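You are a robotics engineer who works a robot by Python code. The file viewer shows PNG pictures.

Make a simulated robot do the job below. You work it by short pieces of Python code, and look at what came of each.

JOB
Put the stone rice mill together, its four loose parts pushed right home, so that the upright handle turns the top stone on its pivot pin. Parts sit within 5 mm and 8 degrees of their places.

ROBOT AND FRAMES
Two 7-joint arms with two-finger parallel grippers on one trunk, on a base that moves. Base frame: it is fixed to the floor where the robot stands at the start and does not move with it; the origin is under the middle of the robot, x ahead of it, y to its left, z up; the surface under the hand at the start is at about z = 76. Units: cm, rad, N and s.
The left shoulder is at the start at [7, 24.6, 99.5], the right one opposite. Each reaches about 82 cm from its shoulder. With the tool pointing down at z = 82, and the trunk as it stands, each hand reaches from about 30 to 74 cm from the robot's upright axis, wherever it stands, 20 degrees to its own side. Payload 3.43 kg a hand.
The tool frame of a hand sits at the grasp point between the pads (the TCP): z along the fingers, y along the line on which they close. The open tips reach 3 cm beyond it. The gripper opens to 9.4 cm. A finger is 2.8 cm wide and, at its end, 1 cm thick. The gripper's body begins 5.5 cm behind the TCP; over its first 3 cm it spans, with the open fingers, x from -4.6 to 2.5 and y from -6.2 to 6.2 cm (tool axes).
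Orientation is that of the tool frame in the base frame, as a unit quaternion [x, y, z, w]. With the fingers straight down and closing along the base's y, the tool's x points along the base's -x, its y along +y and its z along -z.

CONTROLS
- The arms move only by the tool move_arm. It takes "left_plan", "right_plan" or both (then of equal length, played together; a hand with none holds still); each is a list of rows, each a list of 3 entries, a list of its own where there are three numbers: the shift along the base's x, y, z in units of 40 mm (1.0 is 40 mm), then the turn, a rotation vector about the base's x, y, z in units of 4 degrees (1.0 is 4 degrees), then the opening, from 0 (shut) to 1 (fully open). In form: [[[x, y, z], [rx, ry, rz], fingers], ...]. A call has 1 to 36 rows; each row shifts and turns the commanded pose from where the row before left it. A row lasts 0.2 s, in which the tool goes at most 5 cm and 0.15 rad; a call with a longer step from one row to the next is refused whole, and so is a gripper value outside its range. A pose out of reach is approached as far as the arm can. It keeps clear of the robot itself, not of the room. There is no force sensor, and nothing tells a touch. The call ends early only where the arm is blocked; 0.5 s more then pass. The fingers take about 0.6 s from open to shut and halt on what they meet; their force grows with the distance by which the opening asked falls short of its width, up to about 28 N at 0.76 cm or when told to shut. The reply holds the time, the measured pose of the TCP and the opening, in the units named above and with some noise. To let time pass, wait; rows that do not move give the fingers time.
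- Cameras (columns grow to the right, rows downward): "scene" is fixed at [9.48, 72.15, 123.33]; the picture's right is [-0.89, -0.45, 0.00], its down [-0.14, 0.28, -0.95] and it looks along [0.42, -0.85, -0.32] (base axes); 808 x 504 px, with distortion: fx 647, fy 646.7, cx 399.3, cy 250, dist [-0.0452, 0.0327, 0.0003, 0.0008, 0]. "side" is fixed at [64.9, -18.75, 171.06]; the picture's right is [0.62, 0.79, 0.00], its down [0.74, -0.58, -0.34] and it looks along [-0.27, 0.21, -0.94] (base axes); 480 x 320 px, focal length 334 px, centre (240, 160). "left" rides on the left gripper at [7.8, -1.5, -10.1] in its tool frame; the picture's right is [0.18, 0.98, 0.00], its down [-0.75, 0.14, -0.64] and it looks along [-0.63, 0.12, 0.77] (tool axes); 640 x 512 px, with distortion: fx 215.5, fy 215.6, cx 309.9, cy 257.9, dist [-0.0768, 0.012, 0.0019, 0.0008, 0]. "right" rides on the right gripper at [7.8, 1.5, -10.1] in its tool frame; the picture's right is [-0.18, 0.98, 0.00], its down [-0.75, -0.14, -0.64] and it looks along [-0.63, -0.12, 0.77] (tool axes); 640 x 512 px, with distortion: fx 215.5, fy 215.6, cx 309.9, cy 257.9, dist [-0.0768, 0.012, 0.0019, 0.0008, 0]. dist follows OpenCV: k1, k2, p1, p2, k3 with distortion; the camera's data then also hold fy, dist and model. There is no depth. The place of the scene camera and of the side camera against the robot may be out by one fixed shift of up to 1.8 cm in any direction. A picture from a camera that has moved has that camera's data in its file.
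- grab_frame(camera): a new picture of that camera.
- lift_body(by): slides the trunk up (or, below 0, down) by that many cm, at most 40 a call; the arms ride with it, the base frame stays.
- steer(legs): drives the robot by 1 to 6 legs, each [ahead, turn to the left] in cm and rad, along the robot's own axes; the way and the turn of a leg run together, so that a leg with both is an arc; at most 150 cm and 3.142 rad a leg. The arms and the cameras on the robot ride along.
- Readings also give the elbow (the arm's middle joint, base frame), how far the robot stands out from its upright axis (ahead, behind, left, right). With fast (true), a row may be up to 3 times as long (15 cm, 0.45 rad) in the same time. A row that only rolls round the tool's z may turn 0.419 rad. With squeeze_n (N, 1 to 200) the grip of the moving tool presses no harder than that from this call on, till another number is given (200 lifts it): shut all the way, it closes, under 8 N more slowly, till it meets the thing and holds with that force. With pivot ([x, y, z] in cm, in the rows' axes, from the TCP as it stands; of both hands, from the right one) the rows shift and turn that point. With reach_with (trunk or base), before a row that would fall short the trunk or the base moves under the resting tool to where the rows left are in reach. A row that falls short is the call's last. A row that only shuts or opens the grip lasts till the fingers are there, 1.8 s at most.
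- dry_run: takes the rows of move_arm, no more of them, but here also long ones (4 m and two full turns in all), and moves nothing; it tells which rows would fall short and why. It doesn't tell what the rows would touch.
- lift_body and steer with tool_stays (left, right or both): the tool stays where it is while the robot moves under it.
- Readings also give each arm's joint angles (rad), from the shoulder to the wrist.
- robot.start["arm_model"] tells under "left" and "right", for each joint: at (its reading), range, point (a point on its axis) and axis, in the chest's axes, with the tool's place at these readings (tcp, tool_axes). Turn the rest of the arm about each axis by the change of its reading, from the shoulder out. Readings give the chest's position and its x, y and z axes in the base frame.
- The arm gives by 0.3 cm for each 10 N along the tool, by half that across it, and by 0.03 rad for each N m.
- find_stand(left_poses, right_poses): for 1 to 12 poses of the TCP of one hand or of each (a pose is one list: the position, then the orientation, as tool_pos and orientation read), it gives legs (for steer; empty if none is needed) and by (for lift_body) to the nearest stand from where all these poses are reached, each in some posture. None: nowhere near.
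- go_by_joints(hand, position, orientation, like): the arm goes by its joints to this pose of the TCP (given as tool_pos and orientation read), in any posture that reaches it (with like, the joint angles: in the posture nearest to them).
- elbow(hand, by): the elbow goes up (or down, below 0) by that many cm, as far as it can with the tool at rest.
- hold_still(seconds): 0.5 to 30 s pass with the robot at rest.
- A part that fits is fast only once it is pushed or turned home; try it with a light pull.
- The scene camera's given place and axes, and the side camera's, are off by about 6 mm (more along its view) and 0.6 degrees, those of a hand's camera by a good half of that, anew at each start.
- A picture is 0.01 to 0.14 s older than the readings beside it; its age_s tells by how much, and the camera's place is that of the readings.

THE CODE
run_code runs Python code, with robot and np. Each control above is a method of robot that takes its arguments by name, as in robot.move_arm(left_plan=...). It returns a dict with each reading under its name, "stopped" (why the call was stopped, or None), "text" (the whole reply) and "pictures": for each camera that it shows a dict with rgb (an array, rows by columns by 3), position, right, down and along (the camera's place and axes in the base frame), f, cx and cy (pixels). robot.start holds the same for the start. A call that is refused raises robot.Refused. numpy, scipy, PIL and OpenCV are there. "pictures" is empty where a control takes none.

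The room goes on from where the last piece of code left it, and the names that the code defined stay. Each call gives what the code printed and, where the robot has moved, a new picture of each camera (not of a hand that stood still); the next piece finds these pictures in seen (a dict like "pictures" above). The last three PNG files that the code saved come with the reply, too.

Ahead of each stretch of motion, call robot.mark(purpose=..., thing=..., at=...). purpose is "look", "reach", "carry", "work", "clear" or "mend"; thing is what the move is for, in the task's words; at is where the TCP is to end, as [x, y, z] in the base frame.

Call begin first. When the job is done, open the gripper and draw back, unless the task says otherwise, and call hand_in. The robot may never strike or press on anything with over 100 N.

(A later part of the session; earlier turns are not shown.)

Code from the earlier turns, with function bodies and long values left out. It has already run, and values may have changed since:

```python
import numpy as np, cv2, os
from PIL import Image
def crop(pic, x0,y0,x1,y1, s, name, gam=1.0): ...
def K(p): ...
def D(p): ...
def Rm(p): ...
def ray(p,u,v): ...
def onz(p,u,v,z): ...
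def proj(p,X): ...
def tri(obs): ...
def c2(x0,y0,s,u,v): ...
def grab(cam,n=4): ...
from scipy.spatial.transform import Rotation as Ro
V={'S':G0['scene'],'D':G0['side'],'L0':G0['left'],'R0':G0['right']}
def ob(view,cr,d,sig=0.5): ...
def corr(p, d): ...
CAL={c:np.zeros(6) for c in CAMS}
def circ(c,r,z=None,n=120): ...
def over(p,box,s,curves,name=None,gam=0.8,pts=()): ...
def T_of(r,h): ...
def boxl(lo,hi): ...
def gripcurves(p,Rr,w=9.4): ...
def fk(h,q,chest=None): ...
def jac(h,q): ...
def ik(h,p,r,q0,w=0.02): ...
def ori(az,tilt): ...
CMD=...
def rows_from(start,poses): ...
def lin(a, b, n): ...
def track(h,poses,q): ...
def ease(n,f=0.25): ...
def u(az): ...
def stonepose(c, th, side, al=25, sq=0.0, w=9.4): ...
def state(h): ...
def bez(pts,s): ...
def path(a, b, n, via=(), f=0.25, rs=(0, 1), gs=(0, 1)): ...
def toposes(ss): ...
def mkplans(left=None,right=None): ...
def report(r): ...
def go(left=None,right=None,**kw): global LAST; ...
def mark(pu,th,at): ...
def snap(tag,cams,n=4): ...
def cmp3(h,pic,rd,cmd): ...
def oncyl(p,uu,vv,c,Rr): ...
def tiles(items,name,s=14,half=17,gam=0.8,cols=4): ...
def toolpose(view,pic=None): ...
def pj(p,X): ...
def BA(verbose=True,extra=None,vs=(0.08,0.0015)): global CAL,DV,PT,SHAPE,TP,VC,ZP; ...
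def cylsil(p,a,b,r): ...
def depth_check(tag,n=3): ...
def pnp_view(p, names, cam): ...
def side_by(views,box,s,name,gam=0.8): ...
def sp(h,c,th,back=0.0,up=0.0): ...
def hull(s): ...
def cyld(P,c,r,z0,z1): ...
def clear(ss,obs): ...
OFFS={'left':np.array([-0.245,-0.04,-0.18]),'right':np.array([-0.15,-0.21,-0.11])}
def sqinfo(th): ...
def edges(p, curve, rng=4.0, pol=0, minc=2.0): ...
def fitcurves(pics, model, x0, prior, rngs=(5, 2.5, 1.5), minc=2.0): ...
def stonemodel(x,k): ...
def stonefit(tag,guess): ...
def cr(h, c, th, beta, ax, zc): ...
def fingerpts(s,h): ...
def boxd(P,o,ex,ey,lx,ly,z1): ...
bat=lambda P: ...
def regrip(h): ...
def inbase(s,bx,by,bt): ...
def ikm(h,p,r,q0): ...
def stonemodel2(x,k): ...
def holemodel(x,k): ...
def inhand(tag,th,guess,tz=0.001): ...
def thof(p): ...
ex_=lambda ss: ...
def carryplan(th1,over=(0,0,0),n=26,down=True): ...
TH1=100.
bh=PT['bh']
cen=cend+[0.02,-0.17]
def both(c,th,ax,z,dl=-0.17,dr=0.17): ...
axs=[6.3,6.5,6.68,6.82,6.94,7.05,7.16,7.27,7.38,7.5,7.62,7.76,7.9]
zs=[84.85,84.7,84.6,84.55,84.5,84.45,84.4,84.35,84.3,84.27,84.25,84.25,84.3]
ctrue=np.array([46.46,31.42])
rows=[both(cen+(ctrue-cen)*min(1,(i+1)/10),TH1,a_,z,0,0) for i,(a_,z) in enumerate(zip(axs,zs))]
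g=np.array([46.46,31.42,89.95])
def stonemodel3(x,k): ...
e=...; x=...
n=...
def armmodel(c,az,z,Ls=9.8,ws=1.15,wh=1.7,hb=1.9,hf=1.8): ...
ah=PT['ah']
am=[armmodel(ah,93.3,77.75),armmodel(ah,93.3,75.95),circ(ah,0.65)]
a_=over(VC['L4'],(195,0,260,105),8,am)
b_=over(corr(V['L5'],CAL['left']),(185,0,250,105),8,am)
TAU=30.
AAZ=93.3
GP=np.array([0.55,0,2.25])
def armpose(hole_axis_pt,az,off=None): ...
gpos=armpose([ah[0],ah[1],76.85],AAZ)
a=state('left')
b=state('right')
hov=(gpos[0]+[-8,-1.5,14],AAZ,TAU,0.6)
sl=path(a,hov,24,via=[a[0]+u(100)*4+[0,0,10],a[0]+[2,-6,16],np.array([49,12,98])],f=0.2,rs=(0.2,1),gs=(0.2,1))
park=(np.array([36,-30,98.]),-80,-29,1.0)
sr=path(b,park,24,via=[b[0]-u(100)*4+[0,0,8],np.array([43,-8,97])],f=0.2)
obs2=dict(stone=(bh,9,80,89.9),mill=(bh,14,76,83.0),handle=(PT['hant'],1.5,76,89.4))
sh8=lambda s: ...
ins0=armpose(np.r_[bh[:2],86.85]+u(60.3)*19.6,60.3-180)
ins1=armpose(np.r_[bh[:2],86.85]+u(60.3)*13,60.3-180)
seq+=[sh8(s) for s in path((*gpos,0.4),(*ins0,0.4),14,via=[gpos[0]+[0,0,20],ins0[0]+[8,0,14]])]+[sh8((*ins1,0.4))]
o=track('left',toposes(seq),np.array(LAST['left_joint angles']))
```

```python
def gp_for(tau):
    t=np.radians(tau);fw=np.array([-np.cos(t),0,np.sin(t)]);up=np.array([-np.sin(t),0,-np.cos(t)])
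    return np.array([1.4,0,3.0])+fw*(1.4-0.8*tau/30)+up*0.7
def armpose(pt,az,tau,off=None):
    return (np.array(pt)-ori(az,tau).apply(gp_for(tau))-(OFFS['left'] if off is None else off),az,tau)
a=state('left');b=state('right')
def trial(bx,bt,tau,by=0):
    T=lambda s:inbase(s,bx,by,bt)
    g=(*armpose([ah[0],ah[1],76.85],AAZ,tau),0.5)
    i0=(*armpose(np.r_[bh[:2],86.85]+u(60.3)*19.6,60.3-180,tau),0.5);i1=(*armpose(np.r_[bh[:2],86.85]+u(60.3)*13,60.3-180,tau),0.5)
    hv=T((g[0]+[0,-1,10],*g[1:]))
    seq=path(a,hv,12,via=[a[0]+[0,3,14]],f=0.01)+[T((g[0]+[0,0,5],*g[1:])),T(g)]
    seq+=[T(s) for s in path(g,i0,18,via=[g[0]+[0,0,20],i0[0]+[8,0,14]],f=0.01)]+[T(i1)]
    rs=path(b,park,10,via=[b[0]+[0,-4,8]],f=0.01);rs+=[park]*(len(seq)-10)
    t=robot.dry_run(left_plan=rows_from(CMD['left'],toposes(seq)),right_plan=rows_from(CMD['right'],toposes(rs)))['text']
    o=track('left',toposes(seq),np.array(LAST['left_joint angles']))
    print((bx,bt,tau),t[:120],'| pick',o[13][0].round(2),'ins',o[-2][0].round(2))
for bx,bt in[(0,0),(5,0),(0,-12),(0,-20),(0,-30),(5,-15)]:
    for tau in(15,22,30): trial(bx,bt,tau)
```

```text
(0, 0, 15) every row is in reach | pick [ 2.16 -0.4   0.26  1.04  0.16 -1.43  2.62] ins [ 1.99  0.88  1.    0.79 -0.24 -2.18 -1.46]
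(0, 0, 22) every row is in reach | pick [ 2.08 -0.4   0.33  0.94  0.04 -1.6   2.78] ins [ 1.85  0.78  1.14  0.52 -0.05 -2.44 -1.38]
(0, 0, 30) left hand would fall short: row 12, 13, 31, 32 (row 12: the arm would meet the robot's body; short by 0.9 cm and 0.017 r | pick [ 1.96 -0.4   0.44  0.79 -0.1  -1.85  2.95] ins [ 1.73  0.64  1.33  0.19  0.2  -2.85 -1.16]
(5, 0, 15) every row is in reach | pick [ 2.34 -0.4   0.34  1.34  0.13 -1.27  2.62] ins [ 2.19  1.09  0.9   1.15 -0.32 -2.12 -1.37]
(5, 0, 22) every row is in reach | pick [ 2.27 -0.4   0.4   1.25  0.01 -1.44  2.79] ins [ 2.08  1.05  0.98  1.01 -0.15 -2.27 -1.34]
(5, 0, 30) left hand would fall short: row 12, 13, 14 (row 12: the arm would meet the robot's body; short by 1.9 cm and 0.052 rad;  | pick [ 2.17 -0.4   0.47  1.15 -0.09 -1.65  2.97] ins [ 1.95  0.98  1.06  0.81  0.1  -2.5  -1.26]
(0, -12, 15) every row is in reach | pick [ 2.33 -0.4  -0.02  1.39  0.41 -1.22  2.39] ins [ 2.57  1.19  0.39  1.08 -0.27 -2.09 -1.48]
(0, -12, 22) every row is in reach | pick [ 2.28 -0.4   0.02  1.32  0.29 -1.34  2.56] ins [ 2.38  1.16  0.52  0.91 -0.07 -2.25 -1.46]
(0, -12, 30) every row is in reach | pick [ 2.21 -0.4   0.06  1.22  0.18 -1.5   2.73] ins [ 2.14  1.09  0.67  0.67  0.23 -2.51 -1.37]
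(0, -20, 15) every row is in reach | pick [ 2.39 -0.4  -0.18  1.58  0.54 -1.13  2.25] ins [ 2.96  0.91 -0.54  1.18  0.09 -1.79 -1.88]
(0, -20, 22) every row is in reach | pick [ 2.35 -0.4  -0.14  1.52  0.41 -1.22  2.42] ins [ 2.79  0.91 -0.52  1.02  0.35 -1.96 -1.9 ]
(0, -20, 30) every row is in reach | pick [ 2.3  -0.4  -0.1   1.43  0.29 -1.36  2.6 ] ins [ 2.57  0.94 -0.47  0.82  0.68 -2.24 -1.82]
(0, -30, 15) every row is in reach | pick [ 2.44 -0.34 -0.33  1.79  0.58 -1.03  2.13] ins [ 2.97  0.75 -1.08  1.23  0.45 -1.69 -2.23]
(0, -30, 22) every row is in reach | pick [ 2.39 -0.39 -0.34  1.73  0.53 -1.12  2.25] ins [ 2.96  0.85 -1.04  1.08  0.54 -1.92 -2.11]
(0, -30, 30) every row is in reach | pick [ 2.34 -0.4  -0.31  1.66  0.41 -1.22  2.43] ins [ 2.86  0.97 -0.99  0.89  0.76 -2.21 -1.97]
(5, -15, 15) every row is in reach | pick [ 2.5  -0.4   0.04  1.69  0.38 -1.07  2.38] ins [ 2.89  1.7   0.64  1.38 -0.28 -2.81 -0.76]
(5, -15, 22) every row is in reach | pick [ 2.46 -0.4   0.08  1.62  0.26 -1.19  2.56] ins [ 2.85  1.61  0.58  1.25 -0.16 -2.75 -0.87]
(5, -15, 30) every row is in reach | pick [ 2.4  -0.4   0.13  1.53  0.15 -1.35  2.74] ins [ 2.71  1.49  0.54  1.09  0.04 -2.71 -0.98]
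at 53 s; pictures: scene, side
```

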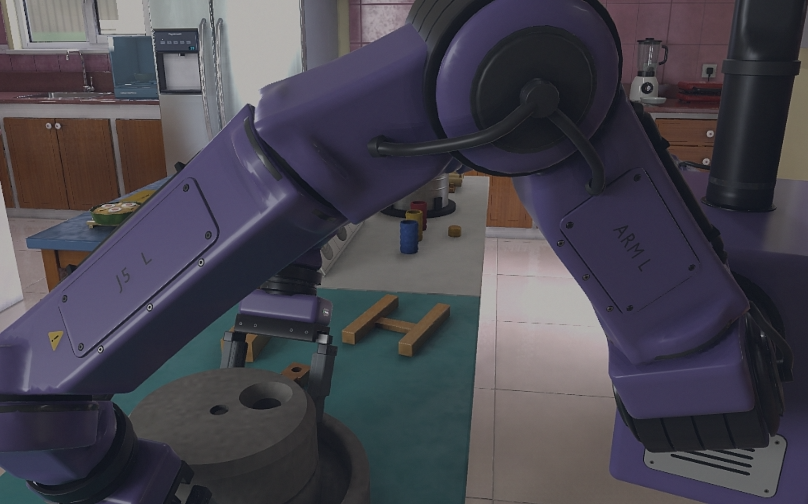

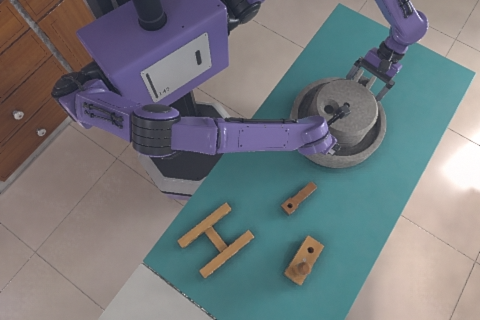

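```python
TAU=22.
OFFS['left']=np.array([-0.2,-0.05,-0.18])
a=state('left');b=state('right')
g=armpose([ah[0],ah[1],76.85],AAZ,TAU)
hov=(g[0]+[0,-0.3,4.0],AAZ,TAU,0.58)
sl=path(a,hov,28,via=[a[0]+u(100)*6+[0,0,11],a[0]+[6,-6,19],np.array([57,8,99]),hov[0]+[0,0,8]],f=0.18,rs=(0.15,0.92),gs=(0.2,0.9))
park=(np.array([38,-28,98.]),-80,-29,1.0)
sr=path(b,park,24,via=[b[0]-u(100)*4+[0,0,8],np.array([42,-8,97])],f=0.18);sr+=[park]*4
for h,ss in(('left',sl),('right',sr)):
    print(h,{k:min(round(float(cyld(np.r_[hull(s),fingerpts(s,h)],*o)),1) for s in ss[5:]) for k,o in obs2.items()},[round(float(cyld(fingerpts(s,h),*obs2['stone'])),1) for s in ss[:8]])
print('hands apart',min(round(float(np.linalg.norm(hull(p)[:,None]-hull(q)[None],axis=2).min()),0) for p,q in zip(sl,sr)))
t=robot.dry_run(**mkplans(left=sl,right=sr))['text'];print(t)
assert t.startswith('every')
mark('clear','top stone',sl[6][0])
r=go(left=sl[:7],right=sr[:7])
mark('reach','wooden arm',g[0])
r=go(left=sl[7:],right=sr[7:])
snap('19',['left','scene','side'])
cmp3('left',V['L19'],LAST,CMD['left'][0])
```

```text
left {'stone': 2.0, 'mill': 8.1, 'handle': 7.0} [0.4, 0.6, 1.0, 1.2, 1.0, 2.0, 2.8, 4.0]
right {'stone': 6.9, 'mill': 7.0, 'handle': 20.9} [0.3, 0.7, 1.5, 2.9, 4.8, 6.9, 9.2, 11.6]
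hands apart 14.0
every row is in reach
t 54.8 stopped None chest [0.07, 0.02, 99.57]
left [46.7  40.33 95.92] err [-0.01  0.12 -0.29] rot [-0.22 -0.13 -0.01] w 9.22 q [2.878, 0.354, -0.408, 1.632, 0.682, -1.515, 1.609] elb [16.53, 35.64, 124.35]
right [46.69 10.26 92.82] err [-0.01 -0.07 -0.16] rot [ 0.04  0.02 -0.02] w 9.42 q [2.274, 0.136, 1.011, 1.51, -0.119, -1.065, 2.545] elb [30.17, -26.06, 117.22]
t 59.4 stopped None chest [0.07, 0.14, 99.7]
left [57.53  2.91 83.59] err [-0.07 -0.02 -0.05] rot [-0.15  0.17  0.04] w 5.5 q [2.122, -0.351, 0.438, 0.925, 0.009, -1.717, 2.836] elb [31.11, 13.71, 111.51]
right [ 38.05 -28.03  97.96] err [ 0.05 -0.03 -0.04] rot [ 0.04  0.02 -0.02] w 9.42 q [2.735, 1.412, 0.789, 2.04, -0.164, -1.955, 2.707] elb [11.74, -52.83, 104.84]
left read-cmd [-0.07 -0.02 -0.05] cam-cmd [-0.15 -0.01 -0.18] fk-cmd [-0.06  0.1   0.1 ] fkrot [-0.   -0.05 -0.09]
at 59 s; pictures: scene, right, left, side
```

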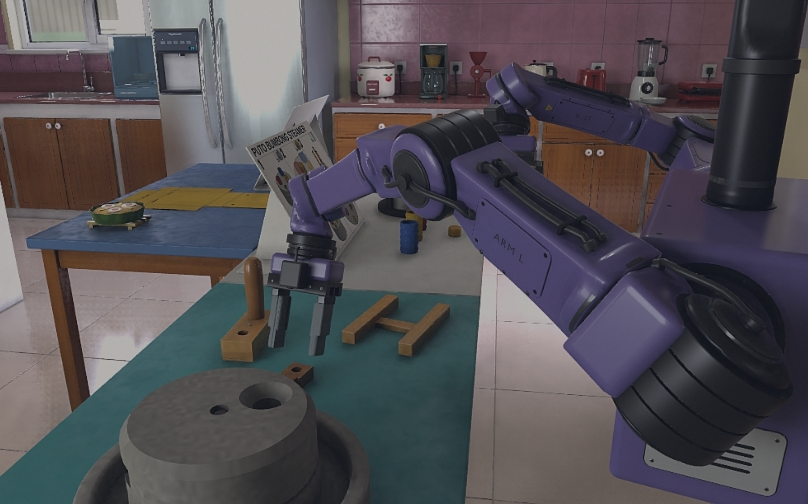

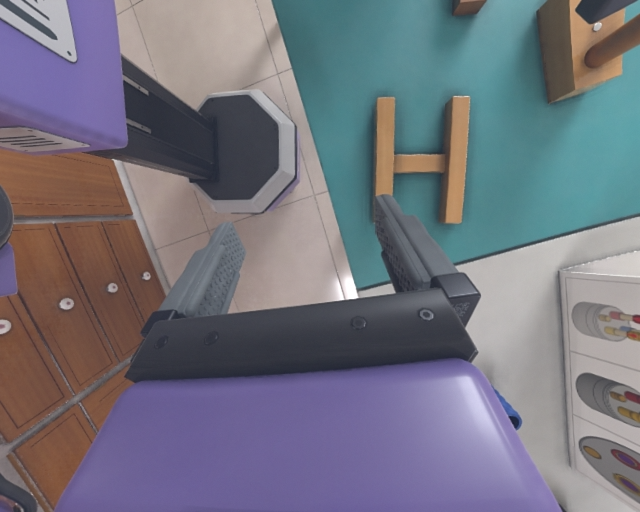

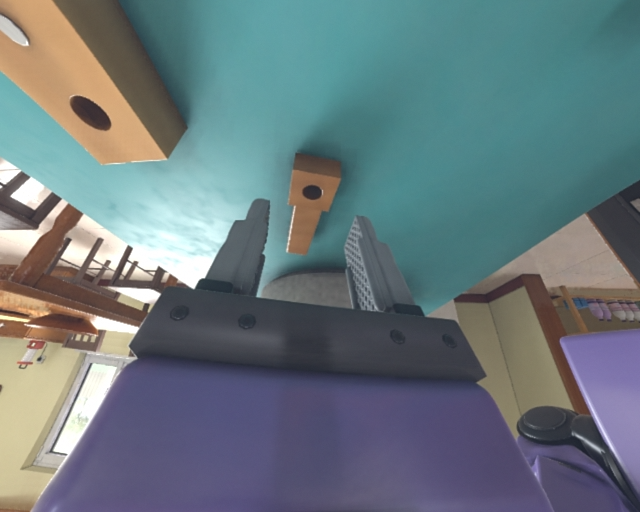

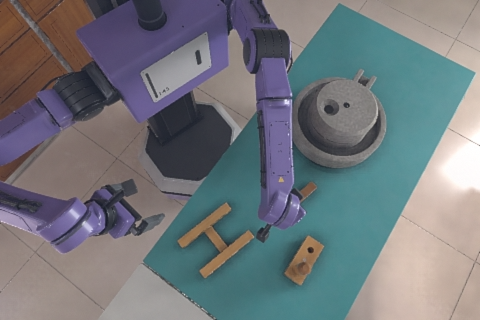

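```python
def seg(a,b,n=20,m=0.12): 
    t=np.linspace(m,1-m,n)[:,None];return np.array(a)*(1-t)+np.array(b)*t
def armcurves(o,Rr,d,back=True):
    # o: centre of the hole on the top face; Rr: x along the arm to the tenon, z up; d: Ls,ws,wh,hb,hf,rh,H
    Ls,ws,wh,hb,hf,rh,H=d
    c=[seg((hf,ws,0),(Ls,ws,0),30),seg((hf,-ws,0),(Ls,-ws,0),30),seg((Ls,-ws,0),(Ls,ws,0),10,.2),seg((-hb,wh,0),(hf,wh,0)),seg((-hb,-wh,0),(hf,-wh,0)),seg((-hb,-wh,0),(-hb,wh,0)),circ(np.zeros(3),rh,n=40)]
    if back: c+=[seg((-hb,-wh,-H),(-hb,wh,-H)),seg((-hb,wh,0),(-hb,wh,-H),8,.2),seg((-hb,-wh,0),(-hb,-wh,-H),8,.2)]
    return [o+Rr.apply(k) for k in c]
Lc=corr(V['L19'],CAL['left'])
def m19(x,k): return armcurves(np.array([x[0],x[1],x[2]]),Ro.from_euler('z',x[3],degrees=True),x[4:11])
x0=np.array([ah[0],ah[1],77.75,93.3,9.8,1.17,1.7,1.9,1.8,0.7,1.8])
x19,e,n=fitcurves([Lc],m19,x0,np.array([.3,.3,.03,2,.1,.1,.1,.2,.01,.1,.1]),rngs=(4,2,1.5));print(x19,e,n)
over(Lc,(265,140,365,270),9,m19(x19,0),'a.png',0.9)
tp,tq=toolpose('L19');print('tcp-cmd',tp-CMD['left'][0],np.degrees((tq*CMD['left'][1].inv()).as_rotvec()))
crop(V['S19'],100,360,240,504,8,'b.png',0.5)
```

```text
[57.455  3.981 77.746 93.368  9.648  1.078  1.687  1.803  1.8    0.739
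  1.86 ] 0.09255848686129398 204
tcp-cmd [-0.119  0.028 -0.122] [ 0.143  0.266 -0.193]
at 59 s; pictures: a.png, b.png
```

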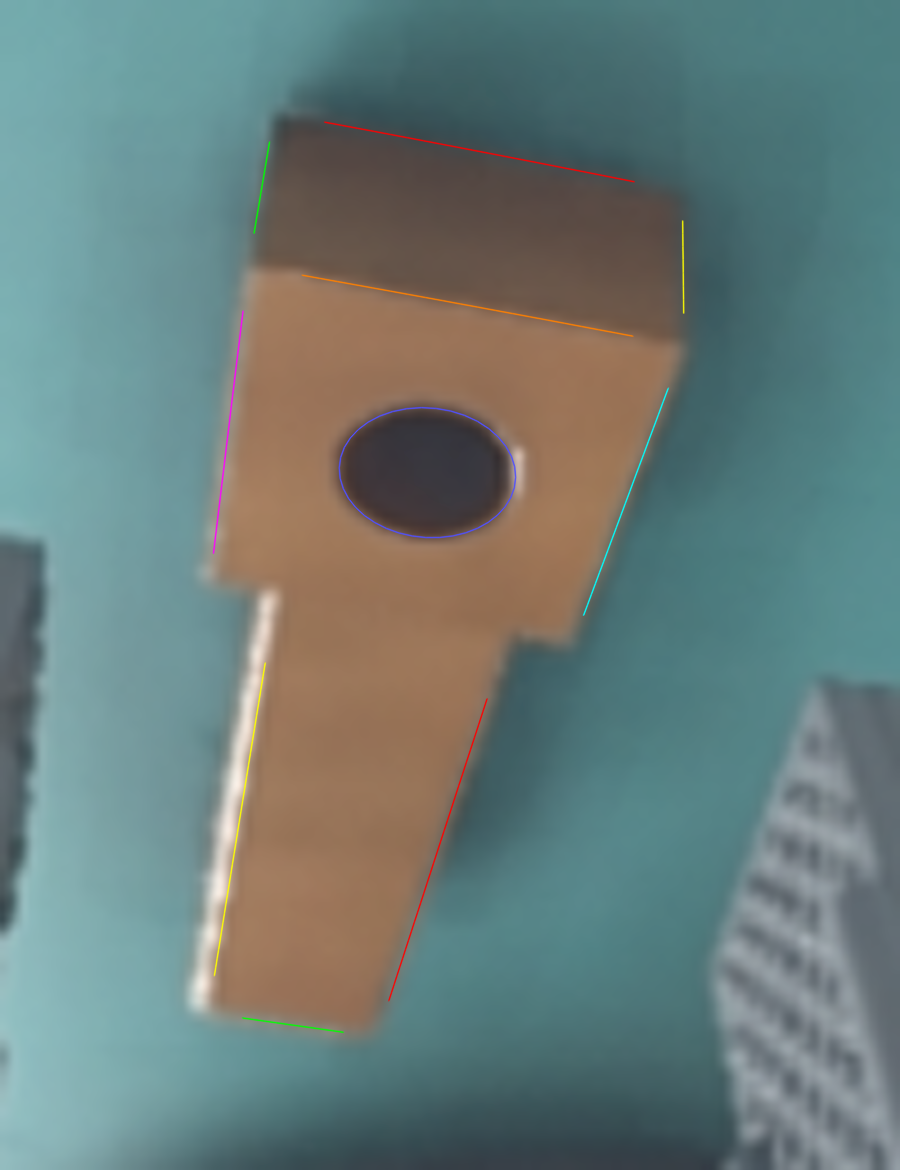

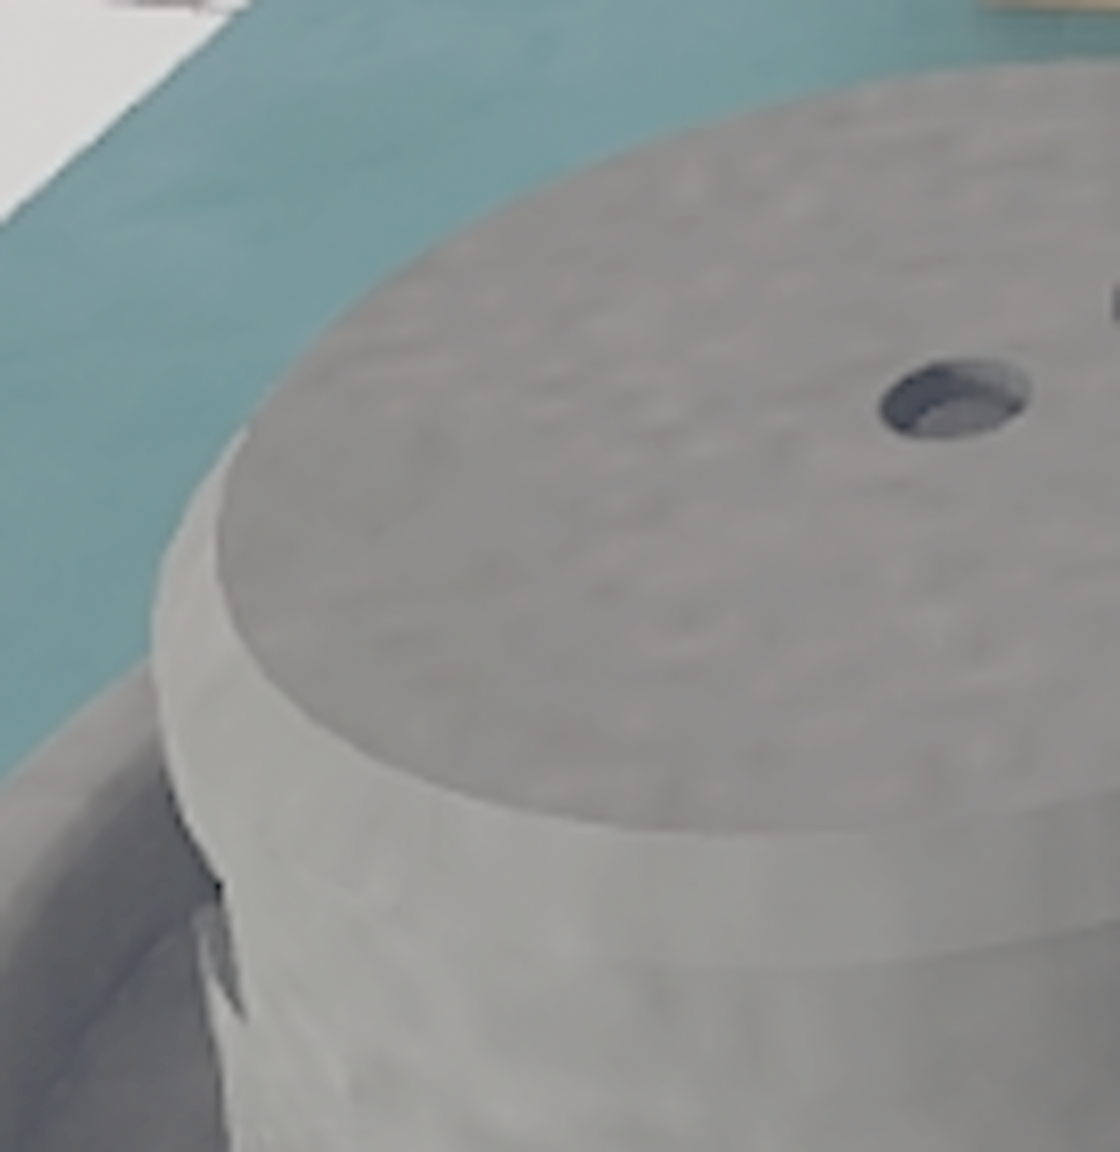

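```python
off=tp-CMD['left'][0]
g=armpose([57.47,3.98,76.87],93.3,TAU,off)
a=state('left')
ss=path(a,(*g,0.5),6,f=0.35)+[(*g,0.5),(*g,0.0)]
mark('reach','wooden arm',g[0])
r=go(left=ss)
snap('20',['left','scene'])
cmp3('left',V['L20'],LAST,CMD['left'][0])
Lc=corr(V['L20'],CAL['left'])
AD=np.array([9.75,1.18,1.7,1.8,1.8,0.73,1.83])
over(Lc,(260,170,370,320),8,armcurves(np.array([57.47,3.98,77.75]),Ro.from_euler('z',93.3,degrees=True),AD),'a.png',0.9)
crop(V['S20'],255,300,345,400,9,'b.png',0.55)
```

```text
t 61.5 stopped None chest [-0.3, -0.04, 99.44]
left [57.57  3.17 81.15] err [-0.06 -0.14  1.55] rot [ 0.22 -1.11 -0.13] w 0.0 q [2.082, -0.351, 0.428, 0.941, -0.056, -1.642, 2.833] elb [31.6, 13.57, 110.16]
right [ 37.62 -28.09  97.87] err [-0.38 -0.09 -0.13] rot [ 0.11 -0.19 -0.16] w 9.42 q [2.738, 1.414, 0.789, 2.04, -0.161, -1.96, 2.712] elb [11.66, -52.79, 104.67]
left read-cmd [-0.06 -0.14  1.55] cam-cmd [-0.16 -0.06  1.45] fk-cmd [-0.18 -0.15  1.31] fkrot [-0.12  0.18  0.05]
at 61 s; pictures: scene, right, left, side, a.png, b.png
```

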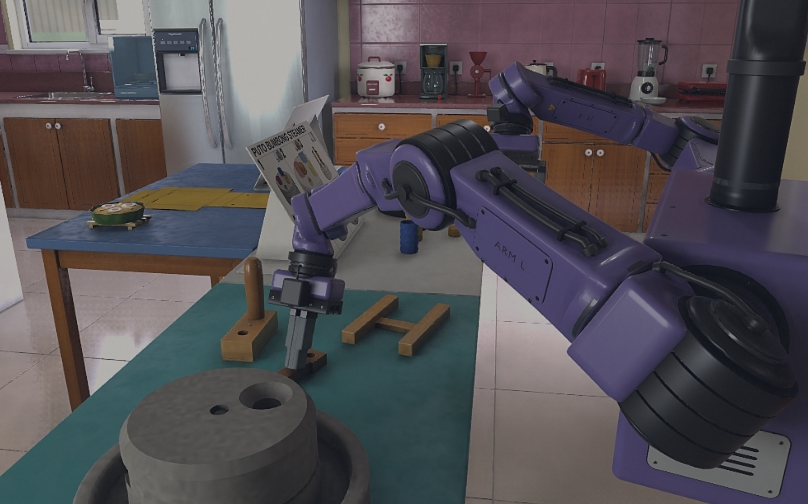

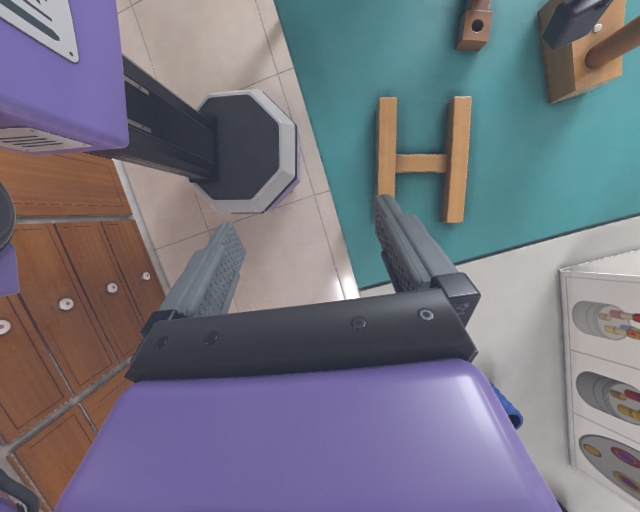

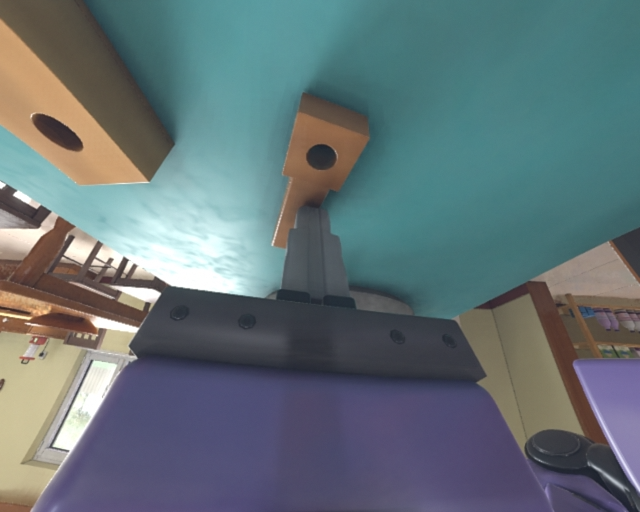

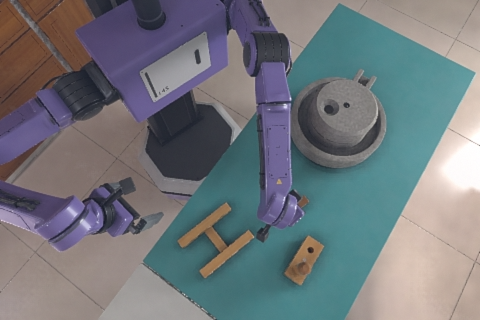

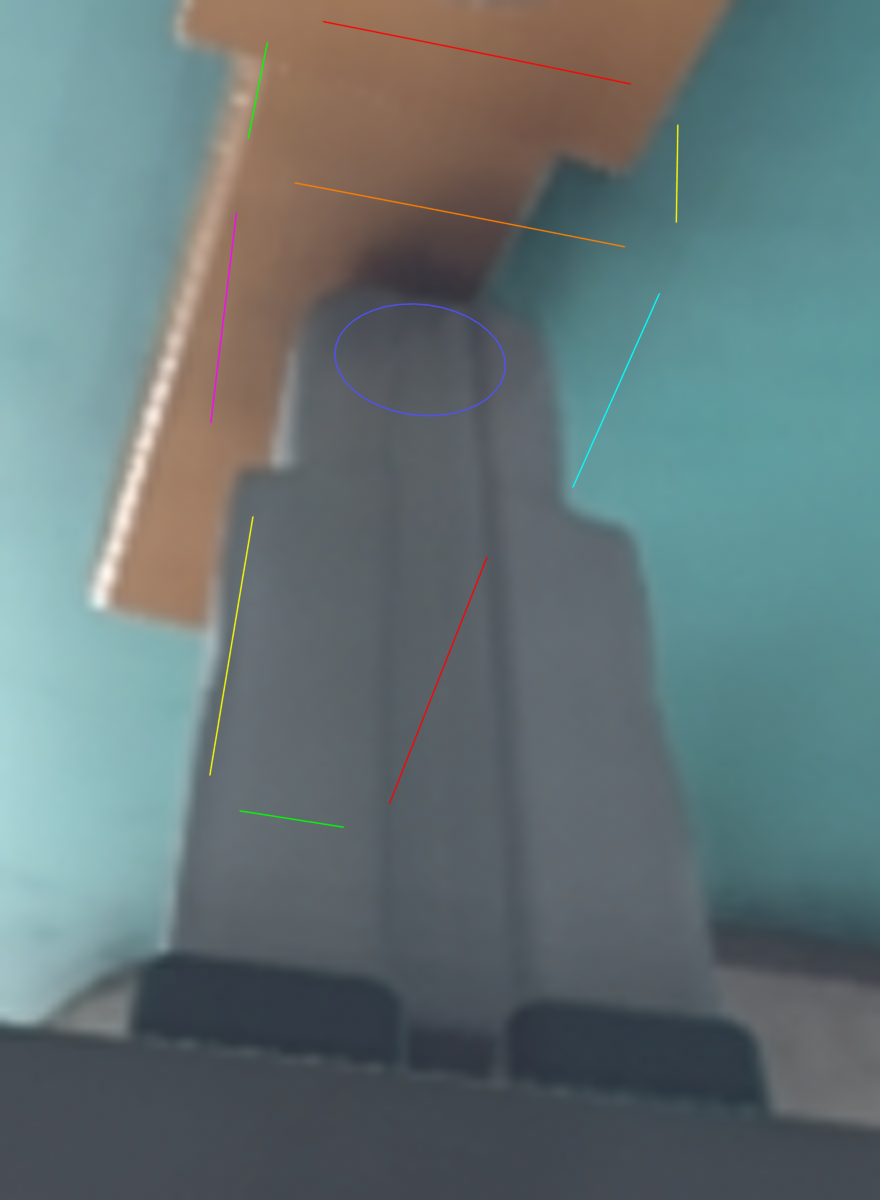

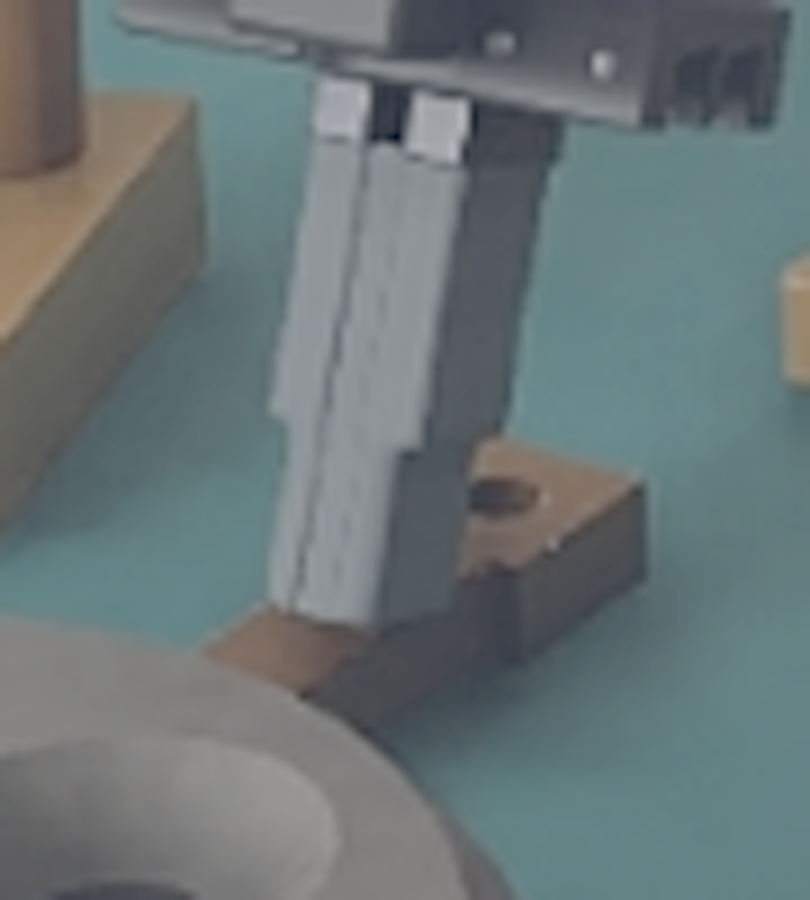

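```python
print(LAST['text'])
for s in ss: print(s[0],s[3])
Lc=corr(V['L20'],CAL['left']);Sc=corr(V['S20'],CAL['scene'])
X,e=tri([(Lc,321,156.5),(Sc,*c2(255,300,9,500,497))]);print(X,e)
def m20(x,k): return armcurves(x[:3],Ro.from_euler('zyx',x[3:6],degrees=True),AD)
best=None
for az in(83,86,89,92):
    x,e,n=fitcurves([Lc],m20,np.r_[X[:2],77.75,az,0,0],np.array([.3,.3,.1,3,1,1]),rngs=(5,3,1.5));print(az,x,e,n)
    if best is None or n>best[1]: best=(x,n)
x20=best[0]
over(Lc,(255,80,385,260),6,m20(x20,0),'a.png',0.9)
over(Sc,(255,300,345,400),9,m20(x20,0)+gripcurves(*toolpose('L20'),0.2)[:2],'b.png',0.55)
```

```text
time: 61.5
left_tool_pos: [57.57, 3.17, 81.15]
left_orientation: [0.714, -0.673, -0.133, -0.139]
left_gripper_width: 0.0
left_joint angles: [2.082, -0.351, 0.428, 0.941, -0.056, -1.642, 2.833]
left_elbow: [31.6, 13.57, 110.16]
right_tool_pos: [37.62, -28.09, 97.87]
right_orientation: [0.623, 0.741, 0.163, -0.191]
right_gripper_width: 9.42
right_joint angles: [2.738, 1.414, 0.789, 2.04, -0.161, -1.96, 2.712]
right_elbow: [11.66, -52.79, 104.67]
left joints allow a turn about the tool's z of: [6.283, -0.175]
trunk travel left (down, up): [-57.5, 26.5]
robot x, y, heading: [-0.19, -0.4, 0.003]
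stands out: [63.2, 27.2, 31.6, 60.0]
chest position: [-0.3, -0.04, 99.44]
chest axes: [[1.0, 0.0, 0.0038], [0.0, 1.0, 0.0006], [-0.0038, -0.0006, 1.0]]
[57.605  2.951 83.39 ] 0.5751219512195122
[57.609  3.022 82.651] 0.5604878048780487
[57.615  3.121 81.617] 0.54
[57.62   3.22  80.583] 0.5195121951219512
[57.624  3.291 79.844] 0.5048780487804878
[57.625  3.314 79.598] 0.5
[57.625  3.314 79.598] 0.5
[57.625  3.314 79.598] 0.0
[58.063 -0.694 77.868] [array([ 1.2, -0.4]), array([-0.4, -0.1])]
83 [58.098 -0.562 77.801 86.03   0.3   -0.124] 0.13474248031466748 171
86 [58.088 -0.543 77.759 87.357  1.836  0.053] 0.1509876966799142 143
89 [58.088 -0.544 77.76  87.357  1.83   0.053] 0.1508561186710831 143
92 [58.087 -0.543 77.759 87.366  1.818  0.051] 0.15253665075872486 144
at 61 s; pictures: a.png, b.png
```

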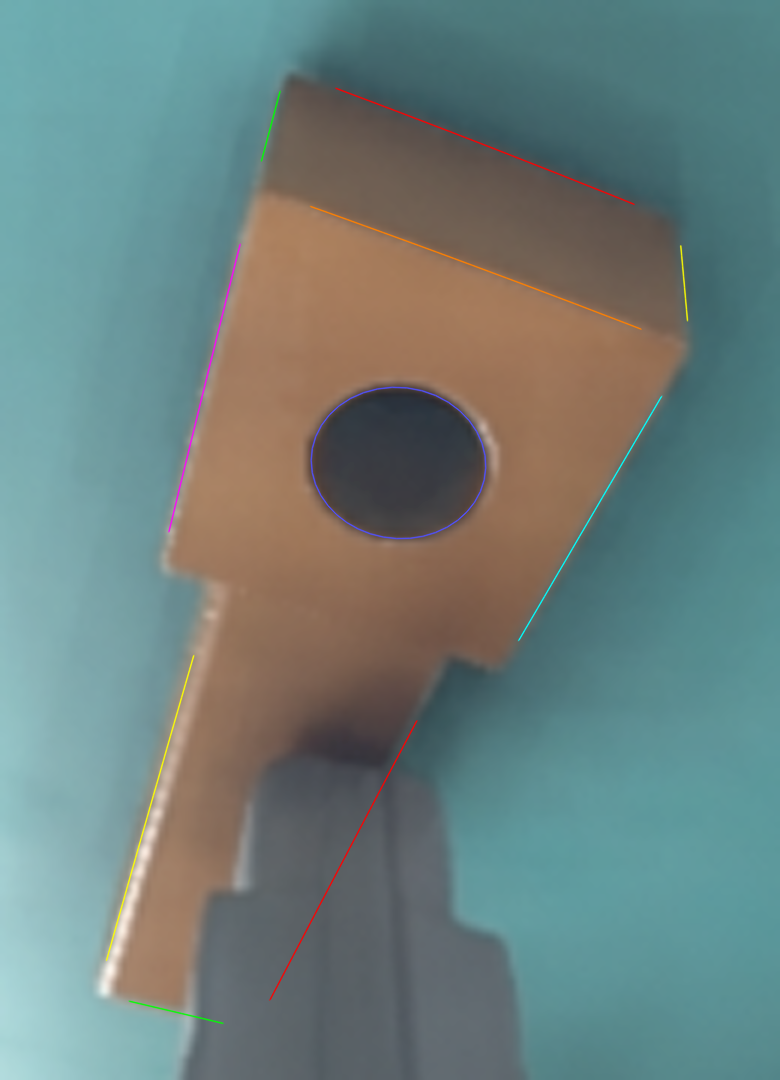

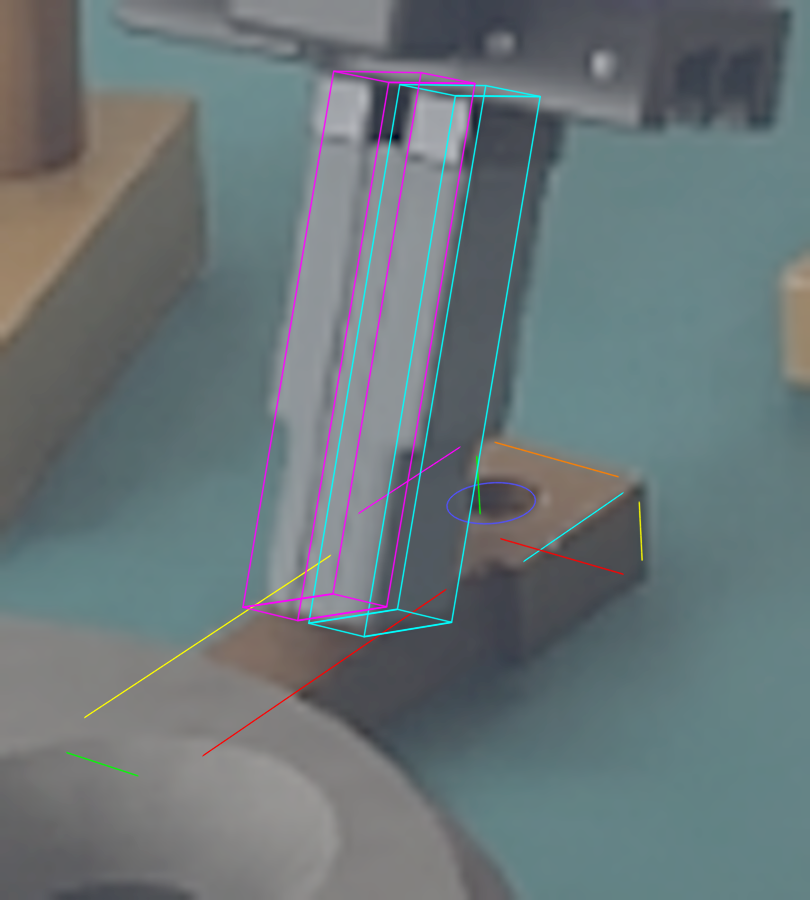

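```python
a=state('left')
off=np.array([-0.12,0.03,-0.12])
g=armpose([58.12,-0.56,76.9],86.0,TAU,off)
up=[(a[0]+[0,0,0.7],93.3,TAU,0.0),(a[0]+[0,0,1.6],93.3,TAU,0.0),(a[0]+[0,0,2.5],93.3,TAU,0.0),(a[0]+[0,-0.2,3.2],93.3,TAU,0.3)]
top=(g[0]+[0,0,3.0],86.0,TAU,0.65)
ss=up+path(up[-1],top,6,via=[(up[-1][0]+top[0])/2+[0,0,1.0]],f=0.2,gs=(0,0.3))
t=robot.dry_run(**mkplans(left=ss+path(top,(*g,0.65),5)))['text'];print(t)
assert t.startswith('every')
mark('mend','wooden arm',g[0])
r=go(left=ss)
snap('21',['left','scene'])
cmp3('left',V['L21'],LAST,CMD['left'][0])
Lc=corr(V['L21'],CAL['left'])
x21,e,n=fitcurves([Lc],m20,np.r_[58.1,-0.56,77.77,86,0,0],np.array([.3,.3,.05,3,.1,.1]),rngs=(4,2.5,1.5));print(x21,e,n)
tp,tq=toolpose('L21');print('tcp-cmd',tp-CMD['left'][0])
over(Lc,(245,140,385,290),7,m20(x21,0),'a.png',0.9)
```

```text
every row is in reach
t 63.9 stopped None chest [-0.02, 0.0, 99.74]
left [58.3  -1.29 82.58] err [ 0.1  -0.06 -0.05] rot [0.02 0.23 0.25] w 6.05 q [1.96, -0.393, 0.585, 0.709, -0.141, -1.84, 2.847] elb [32.08, 12.17, 107.14]
right [ 37.91 -28.08  97.81] err [-0.09 -0.08 -0.19] rot [ 0.1   0.01 -0.28] w 9.42 q [2.737, 1.415, 0.787, 2.042, -0.164, -1.958, 2.71] elb [11.82, -52.81, 104.86]
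left read-cmd [ 0.1  -0.06 -0.05] cam-cmd [-0.04 -0.11 -0.21] fk-cmd [ 0.01 -0.07  0.08] fkrot [-0.04 -0.09  0.02]
[58.027 -0.701 77.744 85.965 -0.016 -0.239] 0.10731545445399235 205
tcp-cmd [-0.027 -0.09  -0.178]
at 64 s; pictures: scene, right, left, side, a.png
```

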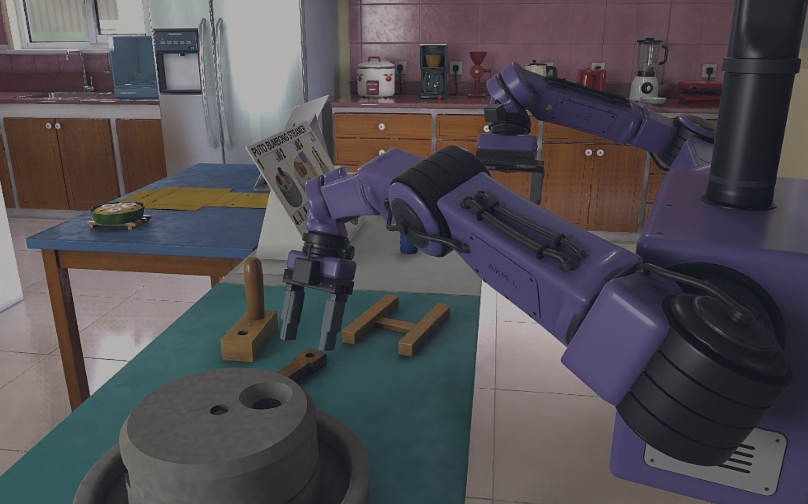

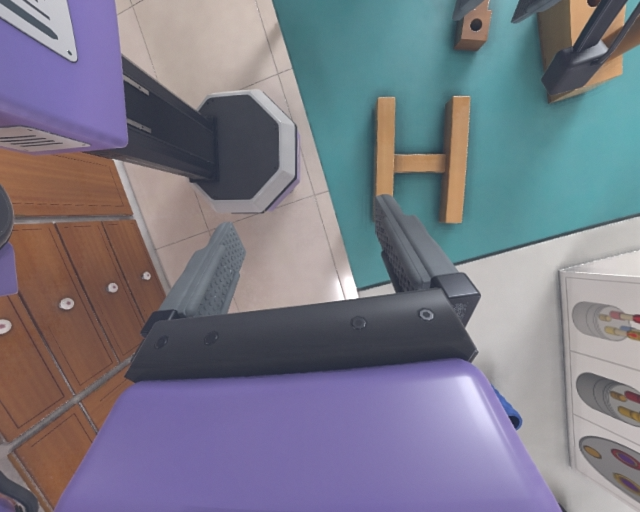

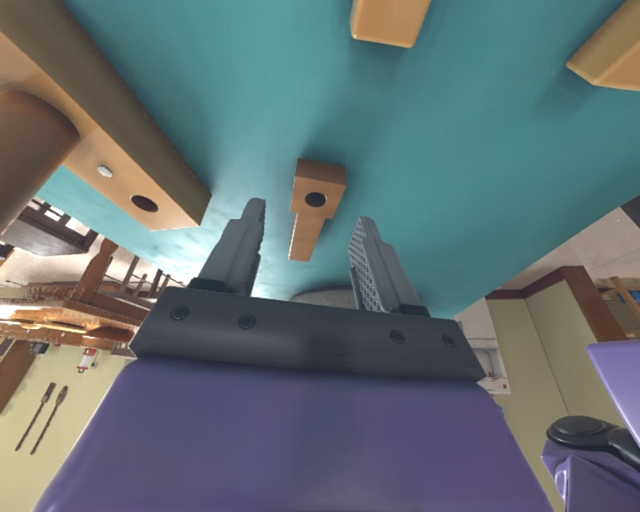

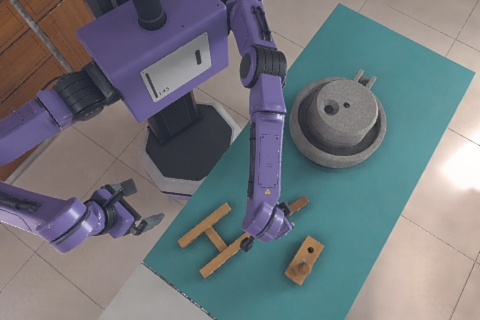

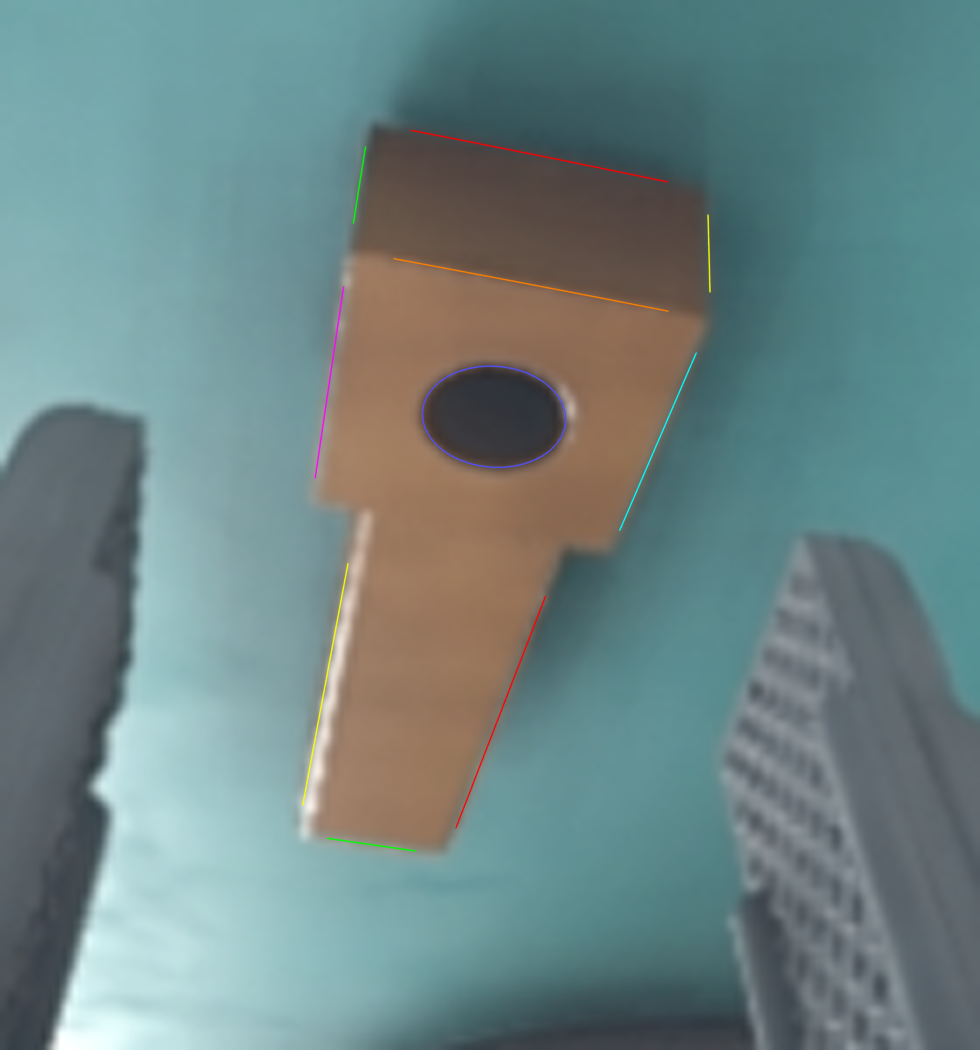

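```python
off=np.array([-0.03,-0.09,-0.14])
g=armpose([58.03,-0.70,76.9],86.0,TAU,off)
ss=path(state('left'),(*g,0.65),6,f=0.35)
t=robot.dry_run(**mkplans(left=ss))['text'];print(t)
mark('reach','wooden arm',g[0])
r=go(left=ss)
snap('22',['left','scene'])
cmp3('left',V['L22'],LAST,CMD['left'][0]);print(LAST['chest axes'])
Lc=corr(V['L22'],CAL['left'])
x22,e,n=fitcurves([Lc],m20,np.r_[58.03,-0.7,77.75,86,0,0],np.array([.3,.3,.2,3,.1,.1]),rngs=(4,2.5,1.5));print(x22,e,n)
tp,tq=toolpose('L22');print('tcp-cmd',tp-CMD['left'][0],'hole in tool',tq.inv().apply(x22[:3]-tp),'low corner',tp+tq.apply([1.4,0,3])-x22[:3])
over(Lc,(245,160,385,310),7,m20(x22,0),'a.png',0.9)
over(corr(V['S22'],CAL['scene']),(265,310,355,400),10,m20(x22,0),'b.png',0.55)
```

```text
every row is in reach
t 65.4 stopped None chest [-0.03, 0.04, 99.39]
left [57.98 -1.33 79.58] err [-0.04 -0.08 -0.07] rot [0.02 0.23 0.25] w 6.05 q [1.908, -0.391, 0.588, 0.714, -0.202, -1.789, 2.848] elb [32.55, 12.19, 105.74]
right [ 37.92 -28.07  97.8 ] err [-0.08 -0.07 -0.2 ] rot [ 0.1   0.01 -0.28] w 9.42 q [2.74, 1.412, 0.789, 2.039, -0.157, -1.962, 2.712] elb [11.25, -52.71, 104.86]
left read-cmd [-0.04 -0.08 -0.07] cam-cmd [ 0.04 -0.08 -0.23] fk-cmd [ 0.09 -0.01 -0.04] fkrot [-0.07 -0.09  0.02]
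[[1.0, 0.0, -0.0002], [0.0, 1.0, 0.0002], [0.0002, -0.0002, 1.0]]
[58.006 -0.706 77.702 86.014  0.    -0.39 ] 0.09908237582980342 200
tcp-cmd [ 0.029 -0.072 -0.217] hole in tool [0.084 0.071 1.83 ] low corner [ 0.013 -0.782 -1.579]
at 65 s; pictures: scene, left, side, a.png, b.png
```

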